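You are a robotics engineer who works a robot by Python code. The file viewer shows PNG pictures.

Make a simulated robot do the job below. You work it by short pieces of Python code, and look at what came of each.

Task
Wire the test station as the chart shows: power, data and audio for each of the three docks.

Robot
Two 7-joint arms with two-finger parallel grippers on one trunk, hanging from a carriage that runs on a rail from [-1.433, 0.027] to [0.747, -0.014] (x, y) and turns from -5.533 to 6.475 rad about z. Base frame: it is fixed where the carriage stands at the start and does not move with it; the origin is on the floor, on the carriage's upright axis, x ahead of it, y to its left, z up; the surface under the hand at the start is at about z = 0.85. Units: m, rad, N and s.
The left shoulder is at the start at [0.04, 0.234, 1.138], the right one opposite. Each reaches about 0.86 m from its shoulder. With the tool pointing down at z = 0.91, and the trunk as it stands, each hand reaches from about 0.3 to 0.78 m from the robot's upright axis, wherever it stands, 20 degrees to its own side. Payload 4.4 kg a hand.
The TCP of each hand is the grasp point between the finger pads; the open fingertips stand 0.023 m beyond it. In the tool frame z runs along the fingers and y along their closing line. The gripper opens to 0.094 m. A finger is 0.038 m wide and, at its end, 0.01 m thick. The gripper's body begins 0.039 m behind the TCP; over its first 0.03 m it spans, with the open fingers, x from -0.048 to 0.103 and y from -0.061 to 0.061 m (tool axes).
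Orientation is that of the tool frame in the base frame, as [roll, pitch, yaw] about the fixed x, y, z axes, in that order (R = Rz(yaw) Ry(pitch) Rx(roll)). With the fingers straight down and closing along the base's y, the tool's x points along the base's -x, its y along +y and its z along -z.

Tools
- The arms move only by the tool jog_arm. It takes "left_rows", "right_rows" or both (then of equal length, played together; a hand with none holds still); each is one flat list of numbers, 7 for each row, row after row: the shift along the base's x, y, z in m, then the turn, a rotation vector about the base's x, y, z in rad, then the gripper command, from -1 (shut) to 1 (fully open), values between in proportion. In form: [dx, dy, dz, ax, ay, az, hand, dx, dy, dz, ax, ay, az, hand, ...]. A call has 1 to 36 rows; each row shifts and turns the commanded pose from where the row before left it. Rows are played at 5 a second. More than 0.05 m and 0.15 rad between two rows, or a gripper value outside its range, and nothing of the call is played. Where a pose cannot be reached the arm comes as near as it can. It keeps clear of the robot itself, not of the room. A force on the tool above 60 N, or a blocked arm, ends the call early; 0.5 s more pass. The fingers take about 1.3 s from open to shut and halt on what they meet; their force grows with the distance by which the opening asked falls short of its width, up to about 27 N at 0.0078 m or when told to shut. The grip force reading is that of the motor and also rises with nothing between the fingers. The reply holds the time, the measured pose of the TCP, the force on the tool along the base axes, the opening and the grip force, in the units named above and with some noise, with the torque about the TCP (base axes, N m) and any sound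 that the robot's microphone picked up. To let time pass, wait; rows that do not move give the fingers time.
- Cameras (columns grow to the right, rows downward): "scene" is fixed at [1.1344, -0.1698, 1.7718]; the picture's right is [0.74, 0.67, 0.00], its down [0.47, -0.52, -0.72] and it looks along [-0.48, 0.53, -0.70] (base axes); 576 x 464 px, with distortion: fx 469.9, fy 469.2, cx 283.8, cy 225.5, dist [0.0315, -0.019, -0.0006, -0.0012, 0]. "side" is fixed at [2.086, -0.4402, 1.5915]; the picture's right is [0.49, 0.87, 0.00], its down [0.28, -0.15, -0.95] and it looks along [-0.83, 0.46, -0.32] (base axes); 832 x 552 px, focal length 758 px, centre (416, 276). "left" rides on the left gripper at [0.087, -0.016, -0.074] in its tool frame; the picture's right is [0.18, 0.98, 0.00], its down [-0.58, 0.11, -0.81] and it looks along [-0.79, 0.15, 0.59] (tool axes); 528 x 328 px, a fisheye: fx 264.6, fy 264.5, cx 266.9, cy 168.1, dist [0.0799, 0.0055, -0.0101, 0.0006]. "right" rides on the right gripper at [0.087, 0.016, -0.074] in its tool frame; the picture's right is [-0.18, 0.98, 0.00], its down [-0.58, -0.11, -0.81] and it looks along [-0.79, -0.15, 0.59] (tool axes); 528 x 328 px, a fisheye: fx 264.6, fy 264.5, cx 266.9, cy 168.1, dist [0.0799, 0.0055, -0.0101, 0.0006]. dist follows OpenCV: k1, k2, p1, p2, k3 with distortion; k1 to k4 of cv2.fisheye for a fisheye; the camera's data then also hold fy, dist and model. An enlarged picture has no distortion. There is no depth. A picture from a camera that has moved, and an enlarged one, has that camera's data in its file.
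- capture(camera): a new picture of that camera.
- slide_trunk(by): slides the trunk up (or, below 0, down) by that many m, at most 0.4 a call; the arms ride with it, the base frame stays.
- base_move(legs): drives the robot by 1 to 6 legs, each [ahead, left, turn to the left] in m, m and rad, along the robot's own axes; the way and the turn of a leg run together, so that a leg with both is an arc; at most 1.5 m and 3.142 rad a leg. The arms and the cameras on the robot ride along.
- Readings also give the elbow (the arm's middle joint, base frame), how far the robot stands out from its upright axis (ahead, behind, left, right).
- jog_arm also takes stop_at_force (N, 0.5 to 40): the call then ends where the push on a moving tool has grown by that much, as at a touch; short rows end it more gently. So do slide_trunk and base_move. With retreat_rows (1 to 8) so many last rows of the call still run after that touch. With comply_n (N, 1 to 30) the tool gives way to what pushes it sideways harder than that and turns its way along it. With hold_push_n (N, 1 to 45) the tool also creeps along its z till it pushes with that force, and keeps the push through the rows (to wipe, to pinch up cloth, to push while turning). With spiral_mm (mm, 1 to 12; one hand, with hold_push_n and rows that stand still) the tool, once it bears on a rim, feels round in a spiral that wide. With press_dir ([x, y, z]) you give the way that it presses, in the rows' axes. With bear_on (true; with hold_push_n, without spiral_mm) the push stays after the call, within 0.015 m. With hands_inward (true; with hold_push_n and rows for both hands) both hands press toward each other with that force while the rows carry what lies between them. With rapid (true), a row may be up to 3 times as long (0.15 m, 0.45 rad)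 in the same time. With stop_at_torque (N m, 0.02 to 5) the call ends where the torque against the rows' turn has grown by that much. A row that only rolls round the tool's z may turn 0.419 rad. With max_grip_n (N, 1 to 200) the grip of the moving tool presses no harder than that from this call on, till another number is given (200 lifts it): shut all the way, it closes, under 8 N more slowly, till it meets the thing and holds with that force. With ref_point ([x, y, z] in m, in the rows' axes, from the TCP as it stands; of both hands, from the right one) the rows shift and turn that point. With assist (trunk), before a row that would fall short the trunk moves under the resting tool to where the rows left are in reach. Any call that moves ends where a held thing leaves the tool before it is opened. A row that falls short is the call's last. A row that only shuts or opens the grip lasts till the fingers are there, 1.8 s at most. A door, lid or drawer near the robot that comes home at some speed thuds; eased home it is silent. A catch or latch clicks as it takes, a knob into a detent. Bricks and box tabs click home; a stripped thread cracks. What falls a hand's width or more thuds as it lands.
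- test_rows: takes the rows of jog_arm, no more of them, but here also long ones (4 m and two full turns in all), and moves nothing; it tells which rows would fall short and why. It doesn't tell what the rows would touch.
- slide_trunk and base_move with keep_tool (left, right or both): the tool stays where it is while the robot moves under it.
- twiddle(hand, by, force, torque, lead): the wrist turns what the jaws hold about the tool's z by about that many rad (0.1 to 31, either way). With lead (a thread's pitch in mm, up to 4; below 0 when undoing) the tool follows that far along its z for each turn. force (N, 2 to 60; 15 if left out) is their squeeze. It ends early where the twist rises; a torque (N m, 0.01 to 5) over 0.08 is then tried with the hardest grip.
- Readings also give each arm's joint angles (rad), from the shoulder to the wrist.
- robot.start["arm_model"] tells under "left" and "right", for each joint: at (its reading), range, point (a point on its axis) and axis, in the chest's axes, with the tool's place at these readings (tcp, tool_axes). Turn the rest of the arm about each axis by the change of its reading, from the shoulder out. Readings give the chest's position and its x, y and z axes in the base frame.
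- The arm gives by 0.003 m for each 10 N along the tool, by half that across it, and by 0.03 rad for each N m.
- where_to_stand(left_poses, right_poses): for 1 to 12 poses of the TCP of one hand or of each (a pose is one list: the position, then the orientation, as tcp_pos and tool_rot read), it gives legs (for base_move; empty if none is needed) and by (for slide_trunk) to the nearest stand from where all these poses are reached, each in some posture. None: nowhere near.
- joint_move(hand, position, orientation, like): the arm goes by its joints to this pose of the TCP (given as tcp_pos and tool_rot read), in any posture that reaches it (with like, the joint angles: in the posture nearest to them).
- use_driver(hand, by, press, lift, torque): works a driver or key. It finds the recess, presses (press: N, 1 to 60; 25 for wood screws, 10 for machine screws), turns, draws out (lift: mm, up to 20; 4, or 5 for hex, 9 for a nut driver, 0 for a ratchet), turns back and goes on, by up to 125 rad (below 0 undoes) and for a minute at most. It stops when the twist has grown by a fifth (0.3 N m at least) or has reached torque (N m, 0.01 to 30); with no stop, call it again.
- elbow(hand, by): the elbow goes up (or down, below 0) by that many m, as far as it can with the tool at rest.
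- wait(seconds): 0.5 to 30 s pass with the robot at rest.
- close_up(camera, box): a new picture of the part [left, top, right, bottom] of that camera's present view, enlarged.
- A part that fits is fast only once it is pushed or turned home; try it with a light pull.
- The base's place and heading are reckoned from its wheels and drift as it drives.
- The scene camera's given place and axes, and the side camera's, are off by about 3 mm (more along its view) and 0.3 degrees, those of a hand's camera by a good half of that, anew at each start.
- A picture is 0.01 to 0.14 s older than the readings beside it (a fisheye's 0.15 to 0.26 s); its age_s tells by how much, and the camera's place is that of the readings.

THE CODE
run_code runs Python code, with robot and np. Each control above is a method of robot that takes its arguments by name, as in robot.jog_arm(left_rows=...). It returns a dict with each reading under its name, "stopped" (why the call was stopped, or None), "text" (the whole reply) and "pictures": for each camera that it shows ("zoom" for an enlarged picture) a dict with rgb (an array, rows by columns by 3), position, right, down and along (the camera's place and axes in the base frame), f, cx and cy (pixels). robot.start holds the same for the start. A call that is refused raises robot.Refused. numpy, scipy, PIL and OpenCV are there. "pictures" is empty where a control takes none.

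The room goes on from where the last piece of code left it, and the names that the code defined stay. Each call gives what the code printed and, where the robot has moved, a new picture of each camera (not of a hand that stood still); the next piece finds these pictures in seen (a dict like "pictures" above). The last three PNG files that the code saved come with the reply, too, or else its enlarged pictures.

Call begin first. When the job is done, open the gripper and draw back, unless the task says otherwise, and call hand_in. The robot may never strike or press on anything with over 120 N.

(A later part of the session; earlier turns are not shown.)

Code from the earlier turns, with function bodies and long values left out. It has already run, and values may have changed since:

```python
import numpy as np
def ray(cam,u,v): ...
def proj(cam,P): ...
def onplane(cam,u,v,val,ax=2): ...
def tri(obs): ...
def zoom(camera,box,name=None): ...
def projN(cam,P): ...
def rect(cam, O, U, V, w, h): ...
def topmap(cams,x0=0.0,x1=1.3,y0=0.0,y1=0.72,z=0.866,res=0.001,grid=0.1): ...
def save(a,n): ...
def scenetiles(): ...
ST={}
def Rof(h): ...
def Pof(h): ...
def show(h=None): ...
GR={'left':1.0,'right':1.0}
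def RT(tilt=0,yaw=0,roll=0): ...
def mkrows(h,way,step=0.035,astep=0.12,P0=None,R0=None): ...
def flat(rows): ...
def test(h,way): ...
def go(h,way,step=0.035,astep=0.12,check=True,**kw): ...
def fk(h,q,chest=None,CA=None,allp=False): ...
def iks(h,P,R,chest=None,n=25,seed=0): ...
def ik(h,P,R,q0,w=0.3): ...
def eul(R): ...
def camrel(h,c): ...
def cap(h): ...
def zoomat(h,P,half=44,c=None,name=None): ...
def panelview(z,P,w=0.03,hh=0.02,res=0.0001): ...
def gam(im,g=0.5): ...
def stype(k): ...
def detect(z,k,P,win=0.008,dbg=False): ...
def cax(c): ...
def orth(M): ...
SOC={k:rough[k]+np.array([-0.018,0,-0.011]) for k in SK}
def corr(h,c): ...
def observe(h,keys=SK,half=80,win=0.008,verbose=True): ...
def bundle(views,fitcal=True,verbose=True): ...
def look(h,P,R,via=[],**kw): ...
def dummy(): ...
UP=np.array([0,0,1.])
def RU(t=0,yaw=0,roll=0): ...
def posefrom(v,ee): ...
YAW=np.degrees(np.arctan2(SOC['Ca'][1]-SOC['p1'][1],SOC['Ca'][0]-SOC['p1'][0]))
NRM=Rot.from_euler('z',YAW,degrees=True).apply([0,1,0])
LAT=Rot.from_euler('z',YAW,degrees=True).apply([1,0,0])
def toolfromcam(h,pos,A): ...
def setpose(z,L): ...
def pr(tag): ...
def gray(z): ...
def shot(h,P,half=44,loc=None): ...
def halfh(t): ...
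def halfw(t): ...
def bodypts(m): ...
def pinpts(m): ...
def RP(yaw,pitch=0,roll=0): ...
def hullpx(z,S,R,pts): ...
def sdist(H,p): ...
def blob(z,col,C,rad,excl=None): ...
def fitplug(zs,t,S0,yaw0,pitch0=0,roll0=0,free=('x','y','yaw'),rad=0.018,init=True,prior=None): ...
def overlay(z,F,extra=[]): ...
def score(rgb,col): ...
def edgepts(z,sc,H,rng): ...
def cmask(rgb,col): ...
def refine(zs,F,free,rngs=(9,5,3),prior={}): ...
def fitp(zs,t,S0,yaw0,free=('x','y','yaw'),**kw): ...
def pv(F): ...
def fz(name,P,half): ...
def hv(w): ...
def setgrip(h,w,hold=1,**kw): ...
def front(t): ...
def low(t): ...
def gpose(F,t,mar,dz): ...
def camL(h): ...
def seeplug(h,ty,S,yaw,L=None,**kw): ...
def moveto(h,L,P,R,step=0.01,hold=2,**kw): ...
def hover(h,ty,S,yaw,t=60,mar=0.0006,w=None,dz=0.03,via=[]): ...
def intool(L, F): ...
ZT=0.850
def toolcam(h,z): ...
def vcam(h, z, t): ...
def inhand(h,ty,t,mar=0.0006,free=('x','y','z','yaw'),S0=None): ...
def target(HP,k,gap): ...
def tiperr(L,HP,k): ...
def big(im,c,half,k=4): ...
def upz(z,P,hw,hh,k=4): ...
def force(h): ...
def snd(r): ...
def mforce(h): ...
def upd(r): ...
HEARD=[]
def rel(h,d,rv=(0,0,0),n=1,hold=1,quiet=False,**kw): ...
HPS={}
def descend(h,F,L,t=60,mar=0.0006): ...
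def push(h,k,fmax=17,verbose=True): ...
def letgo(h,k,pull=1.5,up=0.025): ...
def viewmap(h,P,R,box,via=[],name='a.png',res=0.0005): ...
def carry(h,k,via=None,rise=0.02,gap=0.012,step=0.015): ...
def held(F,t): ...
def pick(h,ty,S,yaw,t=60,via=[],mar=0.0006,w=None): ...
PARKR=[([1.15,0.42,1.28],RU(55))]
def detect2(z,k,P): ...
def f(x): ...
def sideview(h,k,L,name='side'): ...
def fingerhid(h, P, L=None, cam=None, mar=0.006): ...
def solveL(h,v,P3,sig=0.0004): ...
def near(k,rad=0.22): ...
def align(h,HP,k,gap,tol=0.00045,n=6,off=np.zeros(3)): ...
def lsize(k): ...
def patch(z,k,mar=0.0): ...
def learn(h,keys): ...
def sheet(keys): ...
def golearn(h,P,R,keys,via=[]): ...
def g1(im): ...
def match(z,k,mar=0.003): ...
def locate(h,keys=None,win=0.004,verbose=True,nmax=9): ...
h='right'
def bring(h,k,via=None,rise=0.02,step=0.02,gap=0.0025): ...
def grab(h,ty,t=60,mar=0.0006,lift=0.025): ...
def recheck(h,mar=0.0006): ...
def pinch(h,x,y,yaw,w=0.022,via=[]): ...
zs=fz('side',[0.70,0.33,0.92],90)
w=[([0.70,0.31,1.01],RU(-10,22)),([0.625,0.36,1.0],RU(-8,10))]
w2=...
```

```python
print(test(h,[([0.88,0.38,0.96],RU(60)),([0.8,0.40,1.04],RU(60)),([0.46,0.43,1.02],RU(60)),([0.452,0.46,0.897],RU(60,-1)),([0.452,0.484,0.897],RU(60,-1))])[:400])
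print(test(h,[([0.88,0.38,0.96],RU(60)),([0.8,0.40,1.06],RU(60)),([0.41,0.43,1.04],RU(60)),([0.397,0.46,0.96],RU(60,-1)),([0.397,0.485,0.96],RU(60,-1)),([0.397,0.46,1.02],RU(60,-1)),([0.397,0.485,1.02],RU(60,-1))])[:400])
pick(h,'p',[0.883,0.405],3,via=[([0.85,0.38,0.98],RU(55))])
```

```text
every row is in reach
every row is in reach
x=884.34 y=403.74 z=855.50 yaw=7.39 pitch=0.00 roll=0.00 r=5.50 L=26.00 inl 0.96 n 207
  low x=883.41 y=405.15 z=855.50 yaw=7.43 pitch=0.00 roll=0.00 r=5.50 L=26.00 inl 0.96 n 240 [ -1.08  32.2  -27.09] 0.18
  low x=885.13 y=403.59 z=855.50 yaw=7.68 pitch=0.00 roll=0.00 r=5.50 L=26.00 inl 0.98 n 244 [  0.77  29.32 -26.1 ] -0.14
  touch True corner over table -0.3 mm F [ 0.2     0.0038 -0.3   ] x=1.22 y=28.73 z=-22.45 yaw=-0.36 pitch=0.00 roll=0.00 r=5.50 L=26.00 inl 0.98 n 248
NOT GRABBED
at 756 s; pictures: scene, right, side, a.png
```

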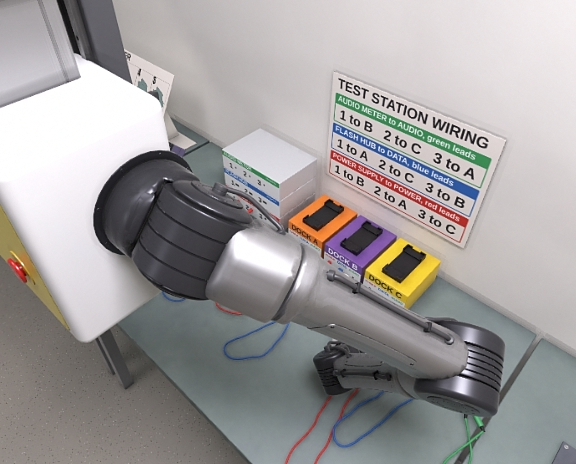

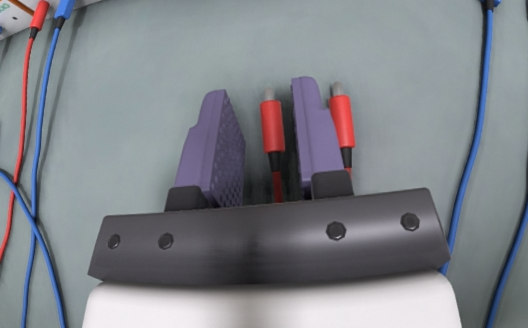

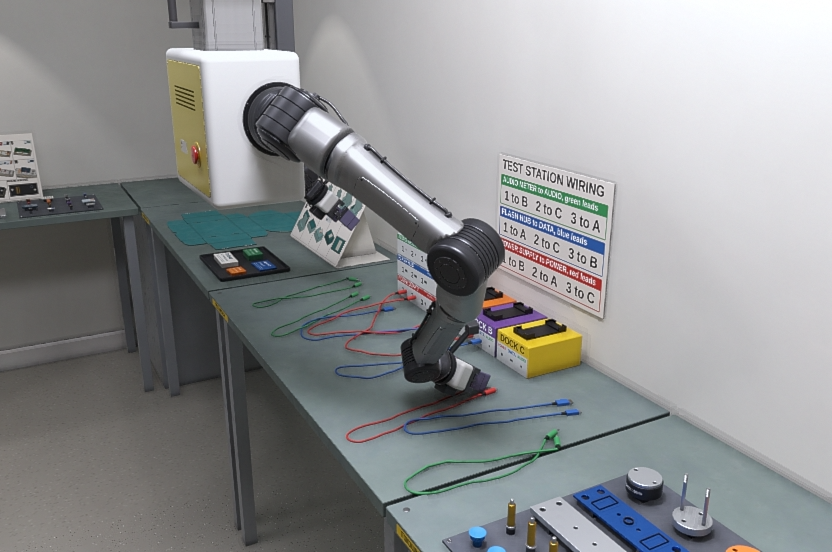

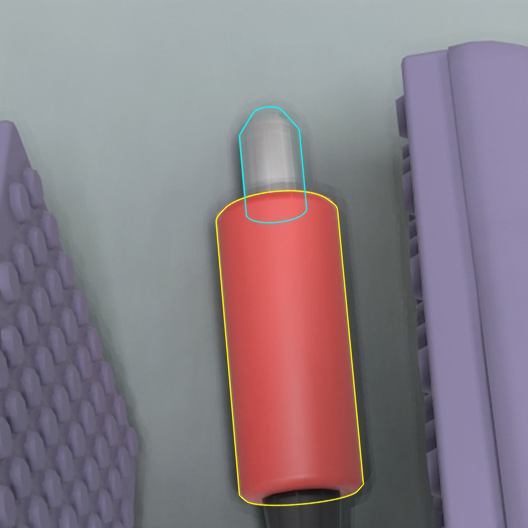

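```python
def retouch(h,ty,t,mar=0.0006):
    for i in range(4):
        F,z=inhand(h,ty,t,mar,free=('x','y','yaw'));e=F['S'][:2]-[0,front(t)+mar]
        if abs(e[0])<0.002 and -0.0005<e[1]<0.001: break
        Ry=Rof(h)@RU(t).T
        rel(h,[0,0,0.002],hold=0);rel(h,Ry@np.array([e[0]*0.7,(e[1]-0.0002)*0.9,0]),hold=2)
        r=rel(h,[0,0,-0.005],n=10,hold=0,stop_at_force=3,quiet=True);upd(robot.wait(seconds=0.5));print('  retouch',np.round(e*1000,2),bool(r['stopped']))
    zc=(camL(h)['P'][2]+Pof(h)[2])/2-low(t)-ZT;print('  final',pv(F),'zc %.1f'%(zc*1000))
    return F,z,zc
def finish_pick(h,ty,t,mar=0.0006):
    F,z,zc=retouch(h,ty,t,mar)
    if abs(zc)<0.002 and abs(F['S'][0])<0.003 and abs(F['S'][1]-front(t)-mar)<0.0012:
        save(np.hstack([overlay(z,F),grab(h,ty,t,mar)]),'a.png');return True
    save(overlay(z,F),'a.png');print('NOT GRABBED');return False
def pick(h,ty,S,yaw,t=60,via=[],mar=0.0006,w=None):
    F,z,L=hover(h,ty,S,yaw,t=t,via=via,mar=mar,w=w)
    F,z,zc=descend(h,F,L,t=t,mar=mar)
    if abs(zc)>0.002: save(overlay(z,F),'a.png');print('NOT GRABBED (high touch)');return False
    return finish_pick(h,ty,t,mar)
if finish_pick(h,'p',60):
    show(h)
    via=[([0.87,0.385,0.98],RU(60,5)),([0.78,0.40,1.04],RU(60,0)),([0.55,0.42,1.03],RU(60,0)),([0.455,0.43,0.99],RU(60,-1))]
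    bring(h,'p3',via);show(h)
```

```text
retouch [ 1.22 -1.29] True
  final x=-0.20 y=30.38 z=-22.45 yaw=-0.37 pitch=0.00 roll=0.00 r=5.50 L=26.00 inl 0.93 n 248 zc 0.1
  grip 0.0092 26.8 [ 0.0113 -0.5999  0.4   ]
  closed x=-0.20 y=30.32 z=-22.45 yaw=0.35 pitch=0.00 roll=0.00 r=5.50 L=26.00 inl 0.95 n 110
  lifted x=-0.20 y=30.32 z=-22.45 yaw=0.31 pitch=0.00 roll=0.00 r=5.50 L=26.00 inl 0.94 n 109 [ 0.4187 -0.9923  0.6   ]
right [0.8876 0.3746 0.9039] [ 3.139 -1.05   1.707] F [0.4, -1.0, 0.6] w 0.0093 g 27.0 q [0.86, 0.89, -2.149, 1.792, -0.764, -1.08, -0.871] el [1.1096, 0.2077, 1.2378]
t 762.5 stopped None
  carried [ 0.1169 -0.898  -0.1   ] 0.0093
  recheck [-0.03  0.01  0.  ] 0.37 0.95
  align 11 0.71 [  0.56 -12.74   0.46] [-0.24 -0.23  0.05]
  align 9 1.04 [-0.01 -2.25 -0.13] [-0.17 -0.24  0.04]
right [0.4515 0.4698 0.8978] [-3.139 -1.043  1.546] F [0.7, 0.5, -0.7] w 0.0093 g 27.1 q [0.757, -0.239, -1.895, 0.895, -0.202, -1.234, -1.169] el [0.7142, 0.2689, 1.1516]
t 789.7 stopped None
at 790 s; pictures: scene, right, side, a.png, b.png
```

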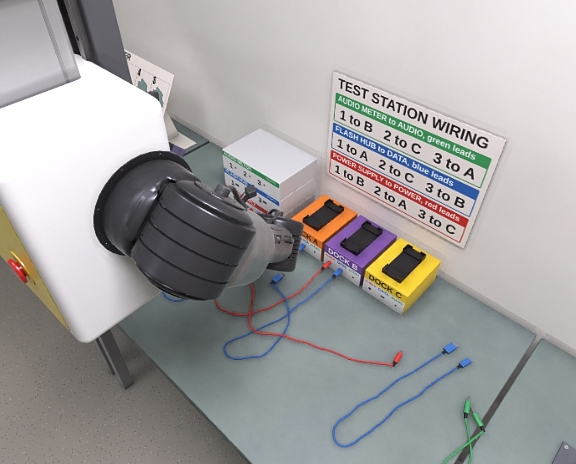

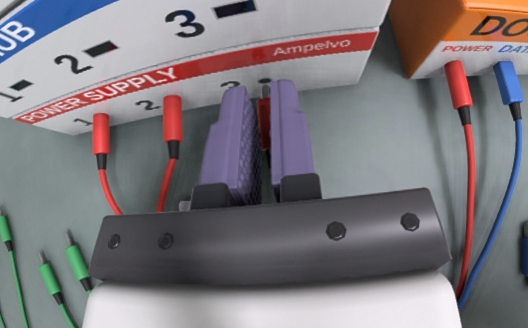

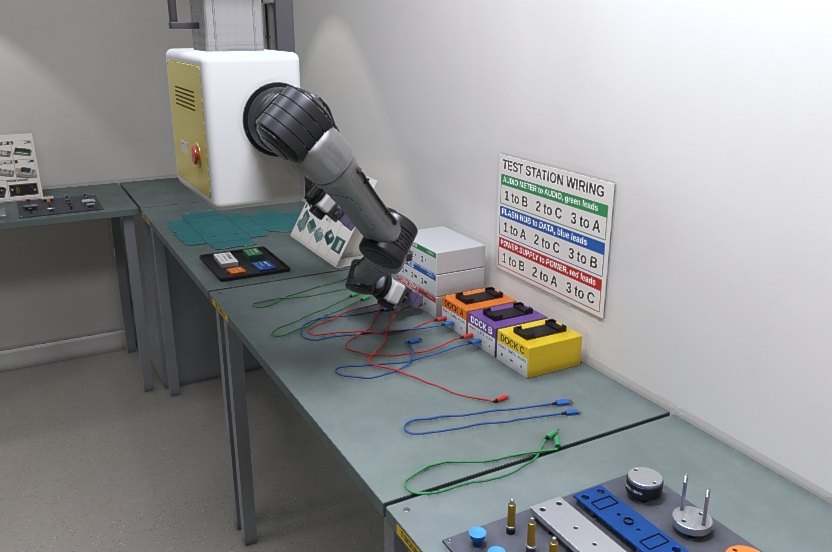

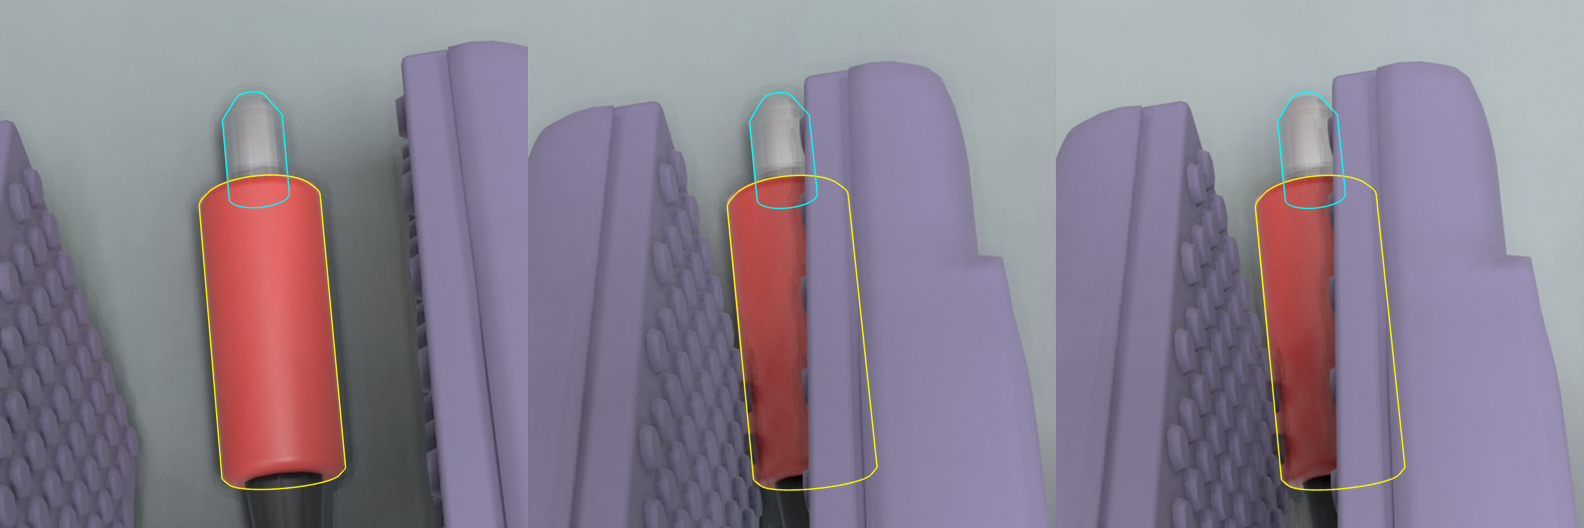

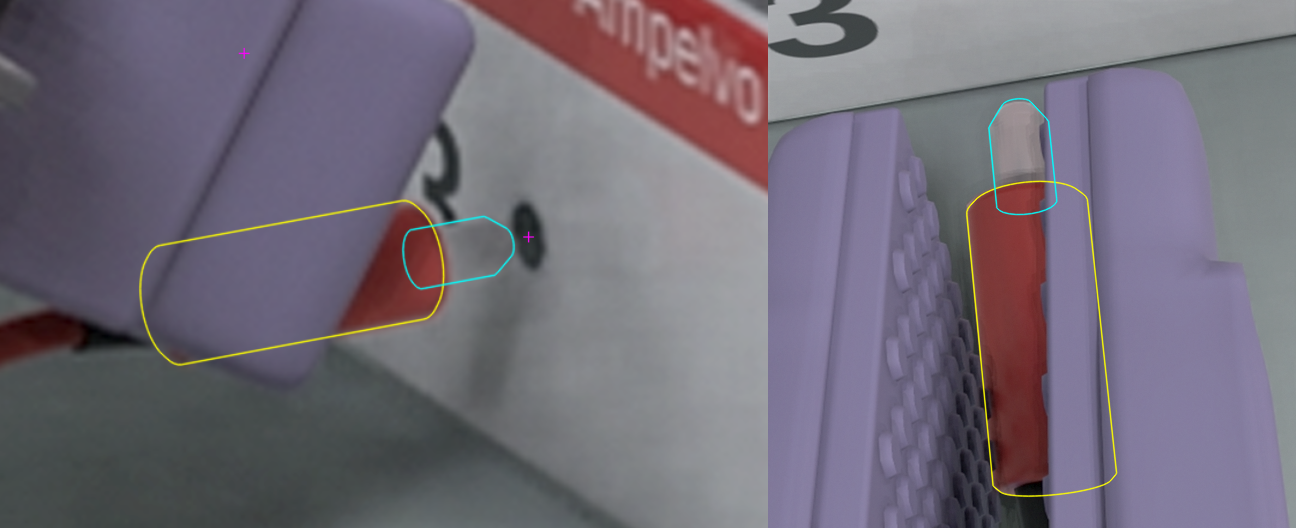

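```python
def seat(h,k,name='b.png'):
    ok=push(h,k,verbose=False)
    if ok: save(letgo(h,k),name)
    else: dummy()
    return ok
if seat(h,'p3'):
    viewmap(h,[0.92,0.41,1.02],RU(35),(0.7,1.2,0.2,0.53),via=[(Pof(h)+[0,-0.04,0.06],None),([0.7,0.41,1.02],RU(50))])
```

```text
push 5 [ 0.8 -6.7  0.4] [-0.1   4.23 -1.81]
  push 6 [ 0.2 -7.7 -0.2] [-0.09  4.52 -2.42]
  push 7 [  1.1 -11.2   0.3] [-0.1   5.2  -3.13]
  push 8 [  1.4 -12.5  -0.6] [-0.1   5.55 -3.39]
  push 9 [  1.  -13.4  -1.9] [-0.09  5.72 -3.24]
  push 10 [  2.4 -16.6  -0.8] [-0.37  6.49 -3.99]
   >> ['heard: snap'] t 806.5
  push 11 [  1.2 -14.9  -1.1] [-0.34  9.15 -3.63]
  pull [-0.0688  2.5992 -0.69  ]
  seated p3 12 x=452.45 y=509.39 z=875.41 yaw=-1.06 pitch=0.00 roll=0.00 r=5.50 L=26.00 inl 0.66 n 209 [ 0.06 -1.05  0.  ]
at 821 s; pictures: scene, right, side, b.png, a.png
```

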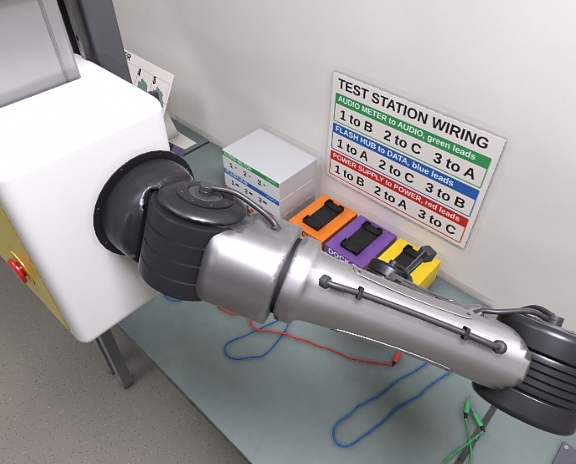

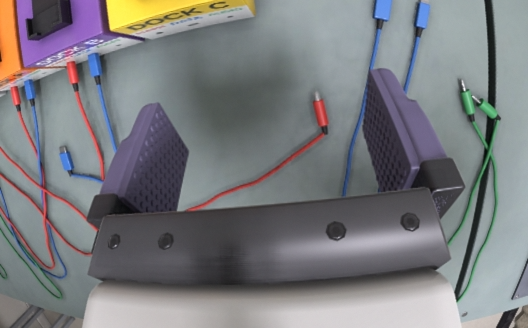

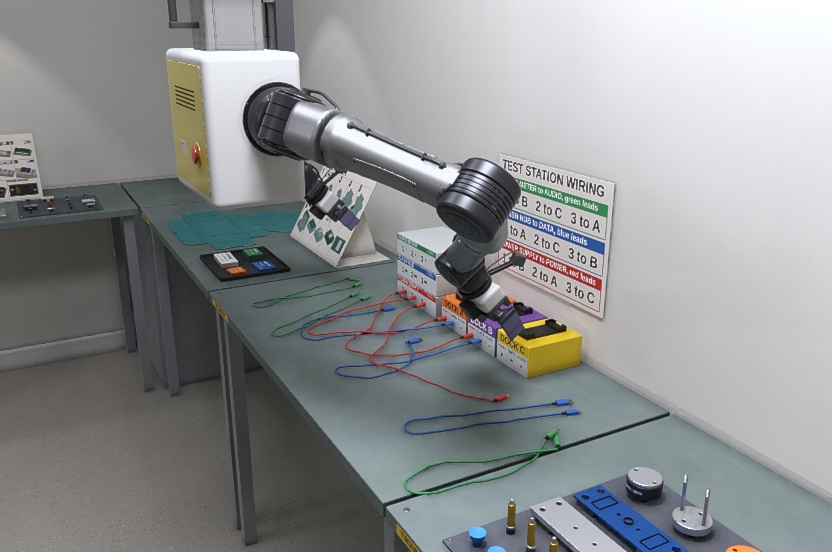

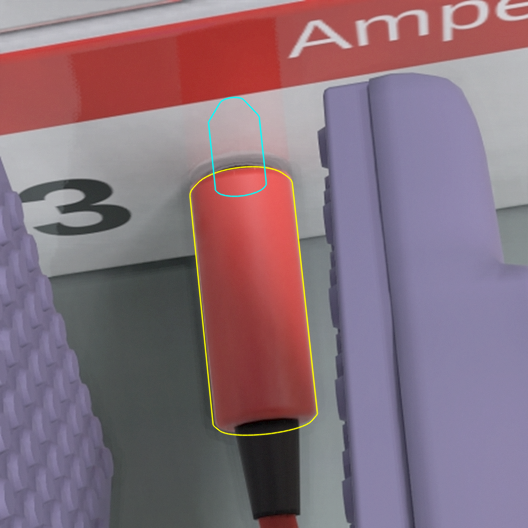

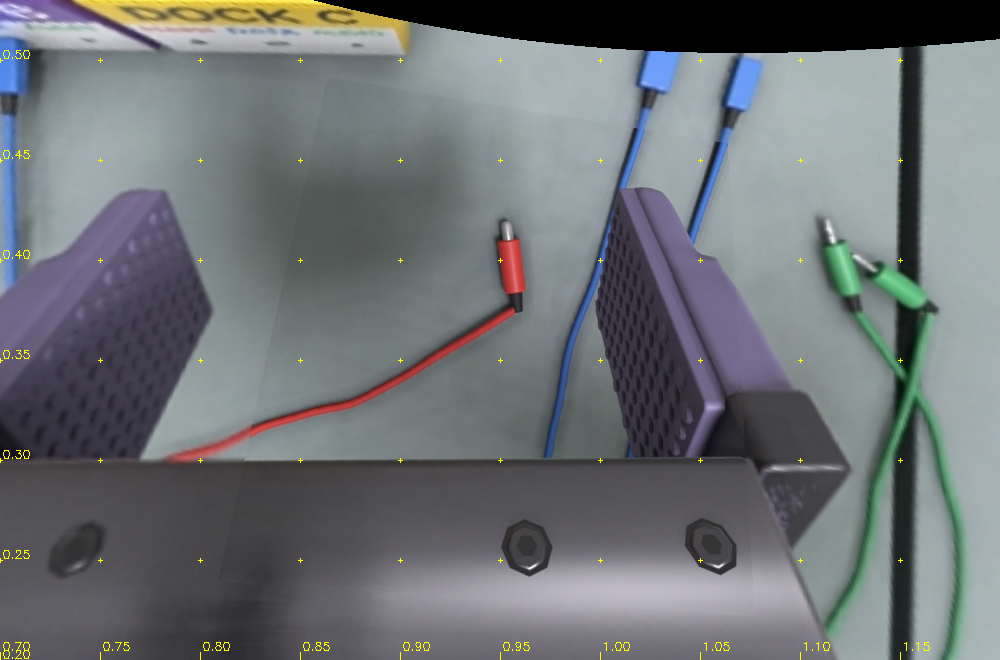

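```python
def push(h,k,fmax=18,verbose=False):
    HP=HPS[h];n0=len(HEARD);pin=HP['m']['pin'];c=np.zeros(3);prev=-1
    for i in range(30):
        r=rel(h,NRM*0.0016+c,n=3,hold=3,stop_at_force=12);f=mforce(h)
        c=LAT*np.clip(f[0]/9000,-.0004,.0004)*(abs(f[0])>1.5)+UP*np.clip(f[2]/9000,-.0004,.0004)*(abs(f[2])>1.5)
        if f[1]<-2.0 or len(HEARD)>n0:
            L=locate(h,verbose=False,nmax=6);d,ang,S,Rp=tiperr(L,HP,k);print('  push',i,np.round(f,1),np.round(d*1000,2),L['n'])
            if L['n']>=3:
                if abs(d[2])>0.0007: c=c-UP*(c@UP)+UP*np.clip(-0.7*d[2],-.001,.001)
                if abs(d[0])>0.0007: c=c-LAT*(c@LAT)+LAT*np.clip(-0.7*d[0],-.001,.001)
            if d[1]<0.0018 and f[1]<-9: print('  BLOCKED at the mouth');return False
            if f[1]<-12.5 and d[1]>pin+0.0003 and d[1]-prev<0.0004: return True
            if f[1]<-fmax: print('  force limit');return False
            prev=d[1]
        elif verbose: print('  push',i,np.round(f,1))
    return False
if pick(h,'p',[0.954,0.411],7):
    if bring(h,'Cp',via=[([0.94,0.385,0.93],RU(60,5)),([0.82,0.42,0.93],RU(60,0))],step=0.012): seat(h,'Cp','c.png')
```

```text
x=954.27 y=409.89 z=855.50 yaw=7.50 pitch=0.00 roll=0.00 r=5.50 L=26.00 inl 0.99 n 208
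  low x=954.50 y=410.37 z=855.50 yaw=7.48 pitch=0.00 roll=0.00 r=5.50 L=26.00 inl 0.97 n 239 [  0.98  29.04 -28.63] 0.19
  low x=955.40 y=411.03 z=855.50 yaw=7.44 pitch=0.00 roll=0.00 r=5.50 L=26.00 inl 0.93 n 240 [  0.17  30.23 -27.86] -0.26
  touch True corner over table -0.0 mm F [-0.2999 -0.0056  0.2   ] x=0.60 y=31.00 z=-22.45 yaw=-0.37 pitch=0.00 roll=0.00 r=5.50 L=26.00 inl 0.97 n 248
  final x=0.60 y=31.00 z=-22.45 yaw=-0.36 pitch=0.00 roll=0.00 r=5.50 L=26.00 inl 0.98 n 248 zc -0.0
  grip 0.0092 27.1 [ 0.1812  1.0036 -0.4   ]
  closed x=-0.08 y=30.12 z=-22.45 yaw=0.17 pitch=0.00 roll=0.00 r=5.50 L=26.00 inl 0.94 n 112
  lifted x=-0.07 y=30.12 z=-22.45 yaw=0.07 pitch=0.00 roll=0.00 r=5.50 L=26.00 inl 0.92 n 112 [-0.0981 -0.1019  0.3   ]
  carried [-0.2943 -0.3056  0.    ] 0.0092
  recheck [-0.01  0.01  0.  ] 0.13 0.93
  align 12 0.43 [ -0.63 -10.16   0.81] [0.15 0.26 0.11]
  align 12 0.48 [ 0.18 -3.3  -0.53] [0.14 0.21 0.06]
  align 12 0.56 [ 0.13 -3.3   0.27] [0.11 0.22 0.06]
  push 3 [ 0.9 -2.7  0.4] [ 0.02  2.18 -0.19] 9
  push 4 [ 1.2 -3.5  1.2] [ 0.01  2.5  -0.19] 9
  push 5 [ 1.3 -5.4  1.7] [ 0.03  3.26 -0.41] 9
  push 6 [ 1.1 -5.1  0.5] [-0.01  3.83 -0.47] 9
  push 7 [ 1.1 -6.7  1.4] [-0.02  4.3  -0.46] 9
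  push 8 [ 0.5 -8.6  1.2] [-0.02  4.78 -0.49] 9
  push 9 [ 1.2 -9.3  2.1] [-0.06  5.13 -0.61] 9
  push 10 [  1.1 -11.3   1. ] [-0.1   5.68 -0.74] 9
  push 11 [  1.5 -11.2   0.9] [-0.12  6.59 -0.81] 9
   >> ['heard: snap'] t 861.2
  push 12 [ 1.  -9.3 -0.4] [-0.13  9.92 -0.74] 9
  push 13 [  1.4 -11.   -1.8] [-0.12  9.95 -0.75] 9
  push 14 [  1.5 -13.7  -0.3] [-0.13  9.97 -0.76] 9
  pull [-0.5168  3.0208 -1.12  ]
  seated Cp 11 x=808.85 y=504.27 z=872.66 yaw=-1.24 pitch=0.00 roll=0.00 r=5.50 L=26.00 inl 0.93 n 206 [-0.04  0.53  0.  ]
at 874 s; pictures: scene, right, side, a.png, b.png, c.png
```

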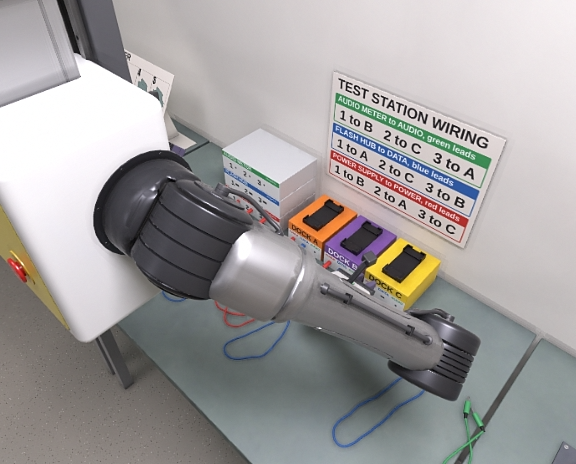

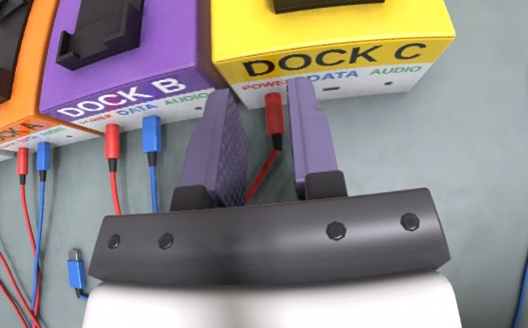

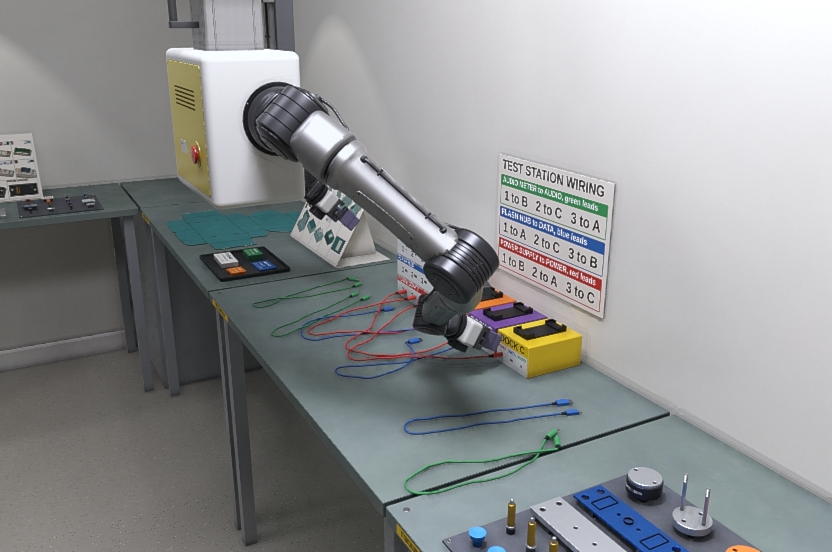

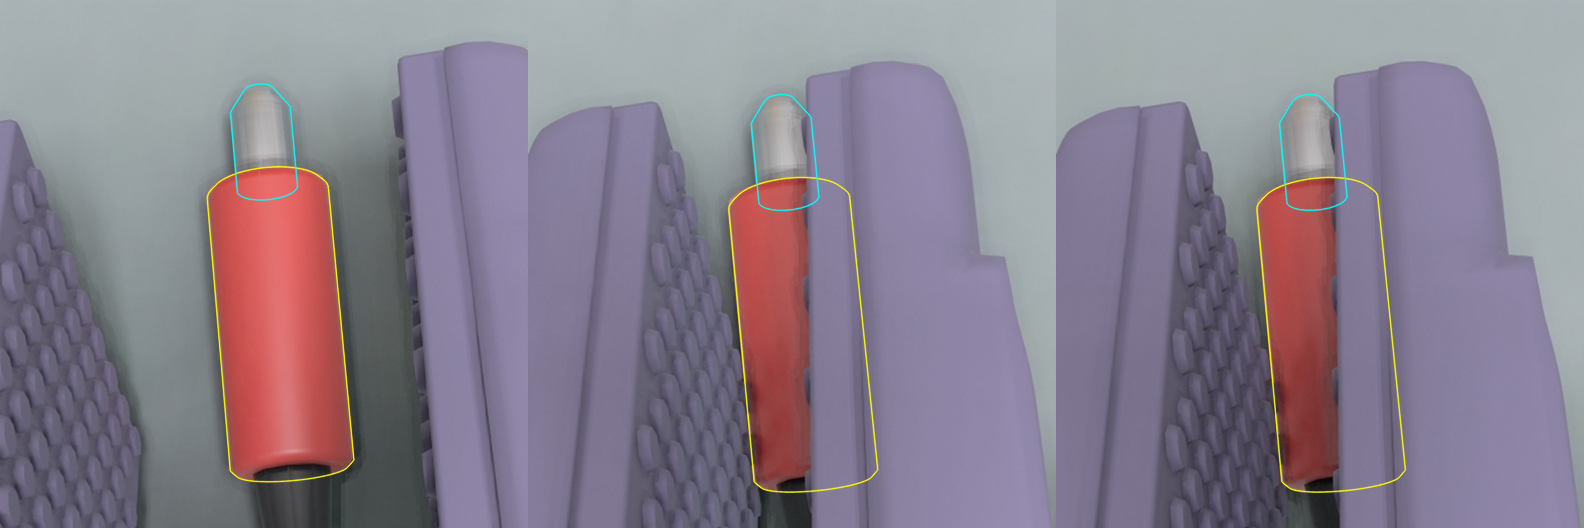

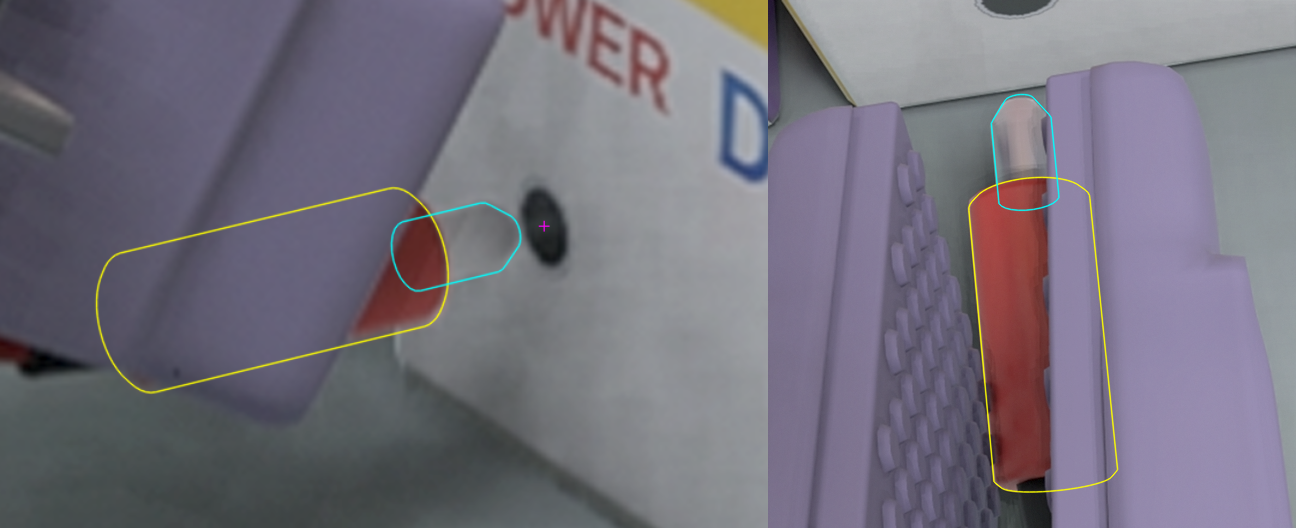

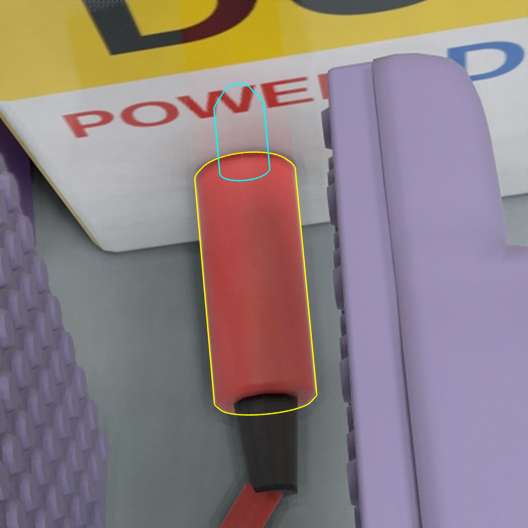

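```python
GR['right']=hv(0.03);go('right',[(Pof('right')+[0,-0.04,0.06],None),([1.05,0.42,1.1],RU(55))]+PARKR)
h='left'
def reseat(h,k,ty,t=62,mar=0.0015,via=[],deep=0.002):
    GR[h]=hv(2*halfw(ty)+0.013);R=RU(t,YAW);off=np.array([0,front(t)+mar,-low(t)+halfh(ty)+deep])
    P=SOC[k]-NRM*0.0015-RP(YAW)@off
    go(h,via+[(P+UP*0.03-NRM*0.012,R)]);upd(robot.wait(seconds=0.6))
    L=locate(h);z=shot(h,SOC[k]-NRM*0.01,44,L);F=fitp([z],ty,SOC[k],YAW,free=('x','y','yaw'),init=False);print(pv(F),np.round((F['S']-SOC[k])*1000,2))
    P=F['S']-RP(YAW)@off
    moveto(h,L,P+UP*0.012,R,step=0.005,stop_at_force=4)
    for i in range(3):
        L=locate(h,verbose=False);e=P-L['P'];print(np.round(e*1000,2))
        if i and np.abs(e).max()<0.0009: break
        rel(h,e*(1 if i==0 else 0.7),n=4,hold=2,stop_at_force=4)
    setgrip(h,0,hold=1);upd(robot.wait(seconds=0.5));print('grip',ST[h+'_width'],force(h))
    L=locate(h,verbose=False);S0=RP(YAW).T@(F['S']-L['P']);Fb,zb=inhand(h,ty,t,mar,free=('x','y','yaw'),S0=S0);print(S0,pv(Fb))
    HPS[h]=dict(S=RU(t).T@Fb['S'],R=RU(t).T,t=t,ty=ty,m=Fb['m'],S0=Fb['S'].copy());print(tiperr(L,HPS[h],k)[:2])
    return seat(h,k)
reseat(h,'p3','p',via=[([0.40,0.42,1.0],RU(60))])
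```

```text
loc left ['d3', 'nd3', 'd2', 'np2', 'nd2', 'lp1', 'd1', 'np1', 'lp0', 'Aw0', 'At0', 'At1'] of 12 res 0.87 e [-0.1 -0.2 -0.9 -1.8 -0.1 -0.7]
x=452.32 y=509.53 z=875.41 yaw=-1.02 pitch=0.00 roll=0.00 r=5.50 L=26.00 inl 0.75 n 197 [-0.06 -0.91  0.  ]
[  1.14  -0.48 -11.47]
[ 0.04 -0.32 -0.05]
grip 0.0095 [ 0.1943  0.3037 -0.3   ]
[ 0.0001  0.0306 -0.0201] x=-0.01 y=30.56 z=-20.05 yaw=-0.63 pitch=0.00 roll=0.00 r=5.50 L=26.00 inl 0.86 n 123
(array([-0.0001,  0.0084, -0.    ]), array([-0.057 , -0.0446, -0.0041]))
  push 0 [ 0.1 -2.6  1.2] [-0.12  8.38 -0.05] 9
  push 1 [-1.  -5.5  2.2] [-0.13  8.41 -0.06] 8
  push 2 [-0.6 -6.6  0.9] [-0.11  8.43 -0.16] 9
  push 3 [-0.8 -9.   3.4] [-0.13  8.61 -0.78] 8
  push 4 [ -1.4 -10.6   0.3] [-0.12  8.73 -1.1 ] 9
  push 5 [ -1.2 -12.2  -1. ] [-0.11  9.11 -0.99] 9
  push 6 [ -1.2 -14.6   0.1] [-0.14  9.2  -0.86] 9
  push 7 [ -0.5 -15.6   0.8] [ 0.02  9.23 -0.85] 9
  push 8 [ -0.7 -17.4  -0.1] [ 0.03  9.24 -0.9 ] 9
  push 9 [ -0.8 -18.5  -0.7] [ 0.1   9.6  -0.34] 9
  pull [ 0.0463  2.8614 -1.2   ]
  seated p3 12 x=452.41 y=510.87 z=875.41 yaw=-1.07 pitch=0.00 roll=0.00 r=5.50 L=26.00 inl 0.89 n 201 [0.03 0.43 0.  ]
at 911 s; pictures: scene, right, left, side, b.png
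```

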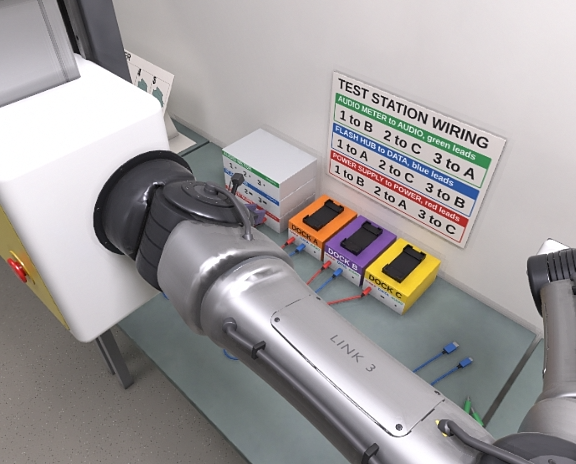

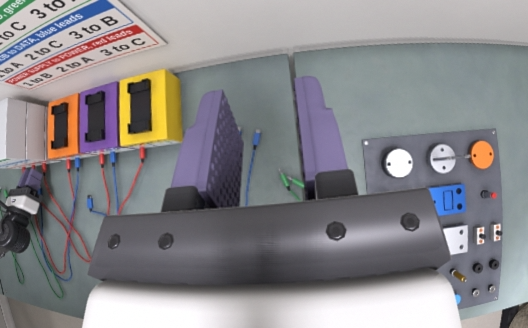

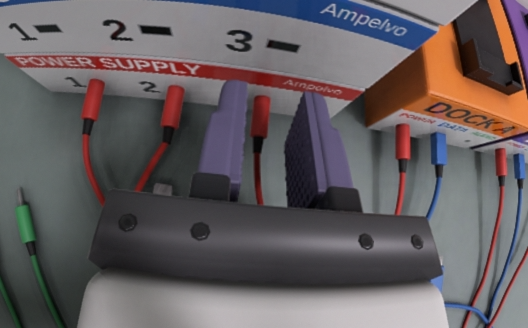

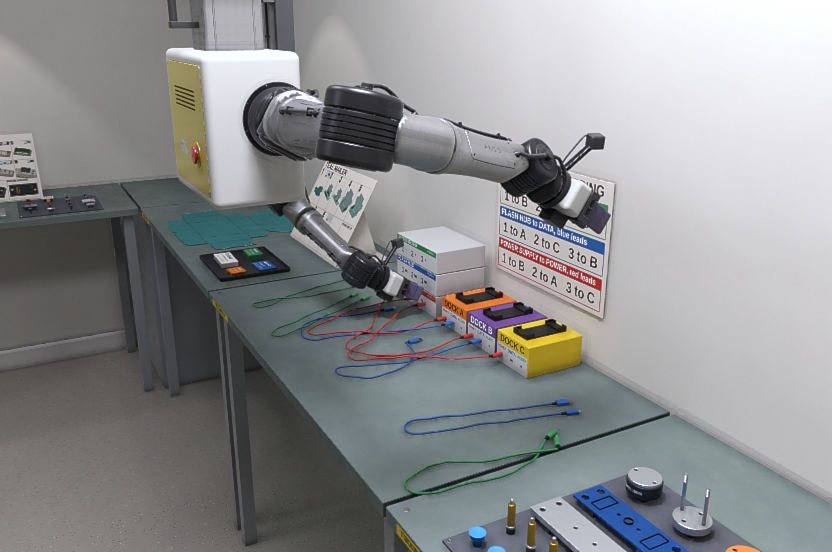

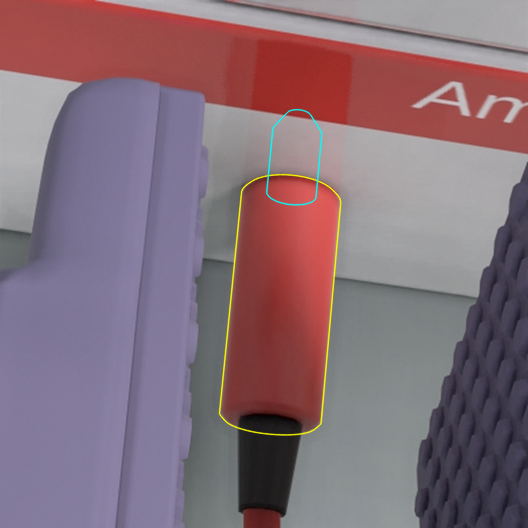

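```python
viewmap(h,[0.40,0.42,0.97],RU(50),(0.28,0.52,0.34,0.52),via=[(Pof(h)+[0,-0.03,0.04],None)],res=0.00025);
zs=fz('side',[0.39,0.42,0.86],69);save(upz(zs,[0.39,0.42,0.86],160,100,3)['rgb'],'b.png')
```

```text
at 913 s; pictures: scene, left, side, a.png, b.png
```

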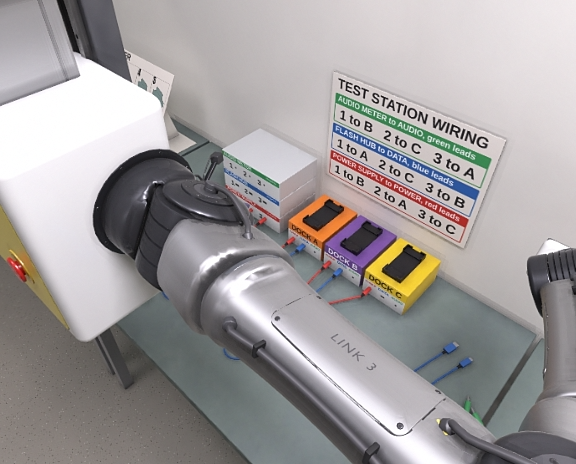

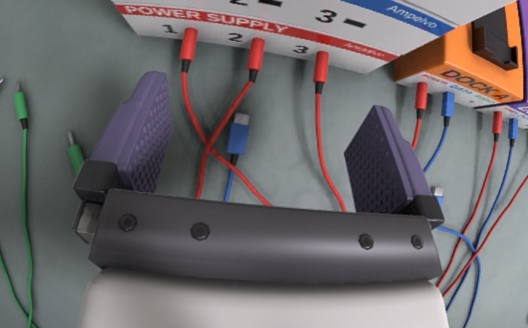

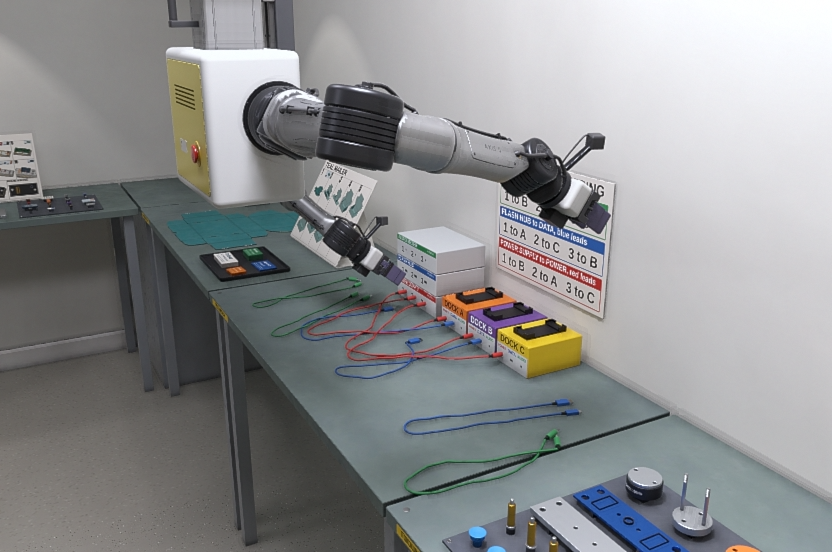

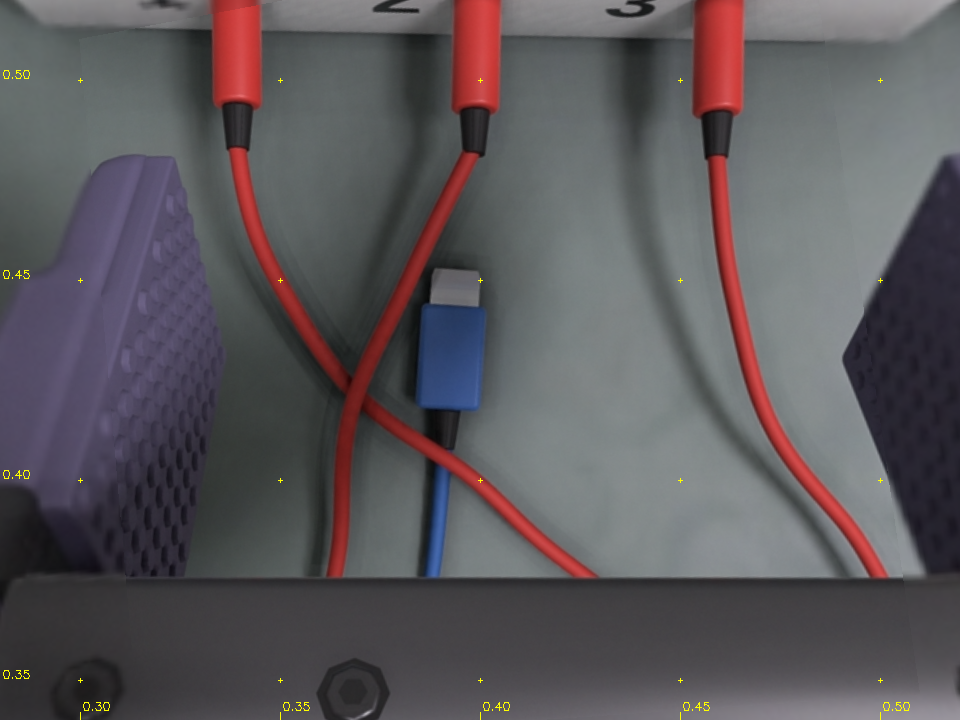

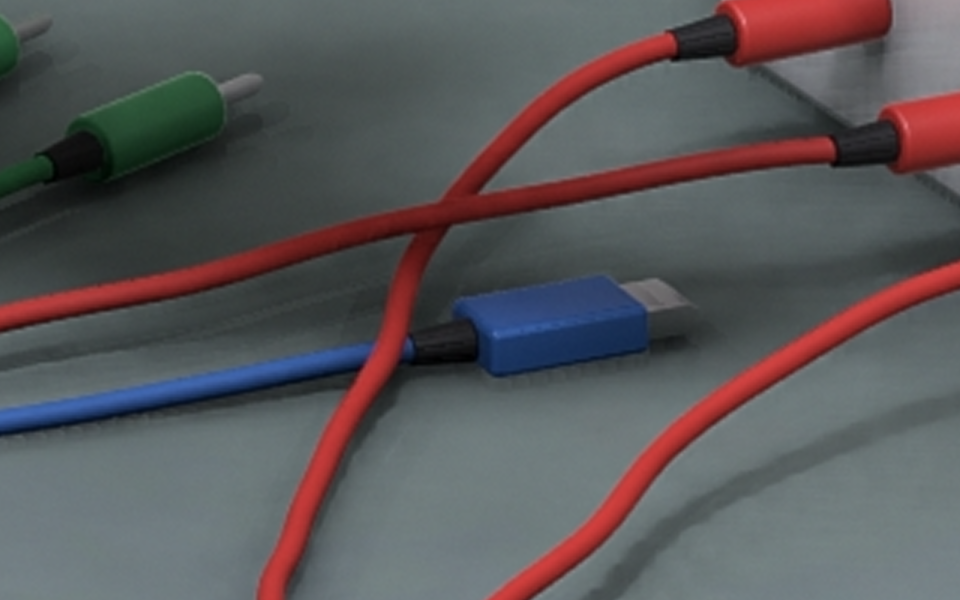

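```python
t=60;mar=0.0006
F,z,L=hover(h,'A',[0.3935,0.4435],-3,w=0.0225,dz=0.04)
P,R=gpose(F,t,mar,0.0105)
moveto(h,L,P+LAT*0.008+UP*0.02,R);L=camL(h);moveto(h,L,P+LAT*0.008,R,step=0.004,stop_at_force=3)
L=camL(h);moveto(h,L,P,R,step=0.002,stop_at_force=3)
F,z,L=seeplug(h,'A',F['S'],F['yaw'],init=False);print(pv(F),intool(L,F),force(h))
save(overlay(z,F),'a.png')
```

```text
x=396.54 y=442.46 z=853.80 yaw=-1.19 pitch=0.00 roll=0.00 L=26.00 w=15.80 h=7.60 inl 0.68 n 90
x=396.70 y=444.42 z=853.80 yaw=-3.77 pitch=0.00 roll=0.00 L=26.00 w=15.80 h=7.60 inl 0.99 n 156 (array([-0.0016,  0.0306, -0.0351]), np.float64(-2.788138539097996)) [0.4999 0.0094 0.    ]
at 919 s; pictures: scene, left, side, a.png
```

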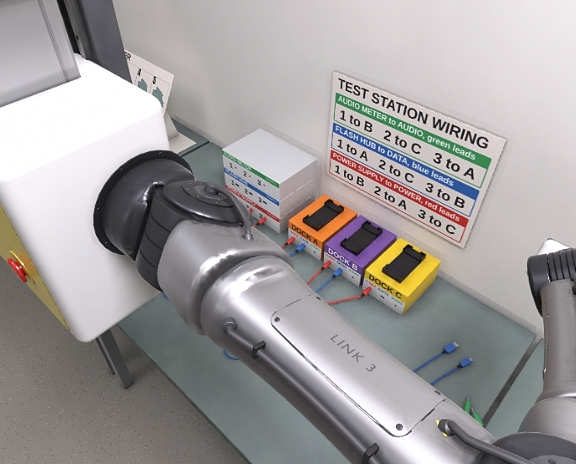

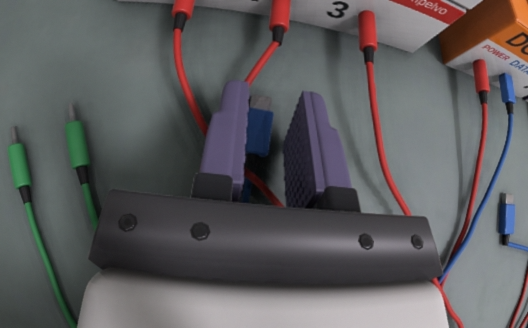

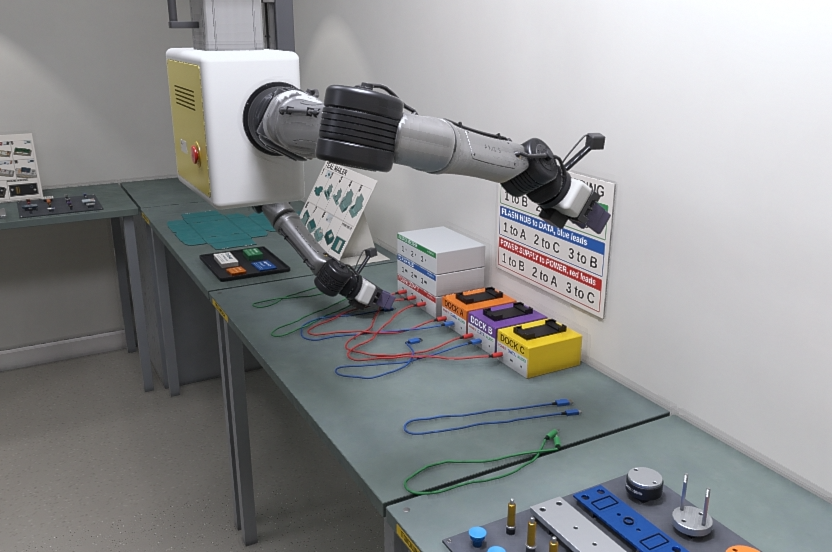

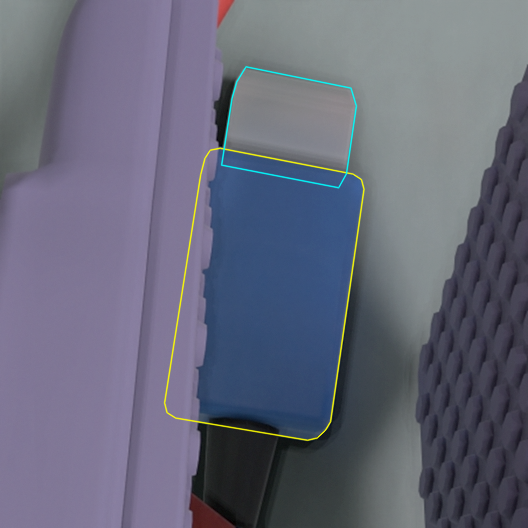

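```python
P,R=gpose(F,t,mar,0.0105);P[2]=L['P'][2];moveto(h,L,P,R)
F,z,L=seeplug(h,'A',F['S'],F['yaw'],init=False);print(pv(F),intool(L,F))
r=rel(h,[0,0,-0.014],n=24,hold=0,stop_at_force=3,quiet=True);upd(robot.wait(seconds=0.5))
zc=(camL(h)['P'][2]+Pof(h)[2])/2-low(t)-ZT;print(bool(r['stopped']),zc,force(h))
if abs(zc)<0.0015: finish_pick(h,'A',t)
else:
    F,z=inhand(h,'A',t,free=('x','y','yaw'));save(overlay(z,F),'a.png')
zs=fz('side',[0.39,0.42,0.87],69);save(upz(zs,[0.39,0.41,0.875],160,100,3)['rgb'],'b.png')
```

```text
x=393.13 y=443.47 z=853.80 yaw=-3.69 pitch=0.00 roll=0.00 L=26.00 w=15.80 h=7.60 inl 0.96 n 166 (array([-0.0011,  0.029 , -0.0346]), np.float64(-0.03639989673011401))
True -0.00016851735389988853 [-0.6205  1.0885  3.2   ]
  retouch [-0.17 -1.56] True
  final x=0.95 y=30.76 z=-24.15 yaw=-1.97 pitch=0.00 roll=0.00 L=26.00 w=15.80 h=7.60 inl 0.76 n 187 zc -0.4
  grip 0.015 26.9 [-0.3924 -0.4074 -0.3   ]
  closed x=0.52 y=30.33 z=-24.15 yaw=-0.13 pitch=0.00 roll=0.00 L=26.00 w=15.80 h=7.60 inl 0.77 n 155
  lifted x=0.54 y=30.32 z=-24.15 yaw=-0.28 pitch=0.00 roll=0.00 L=26.00 w=15.80 h=7.60 inl 0.78 n 157 [ 0.0981  0.1019 -0.2   ]
at 932 s; pictures: scene, left, side, a.png, b.png
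```

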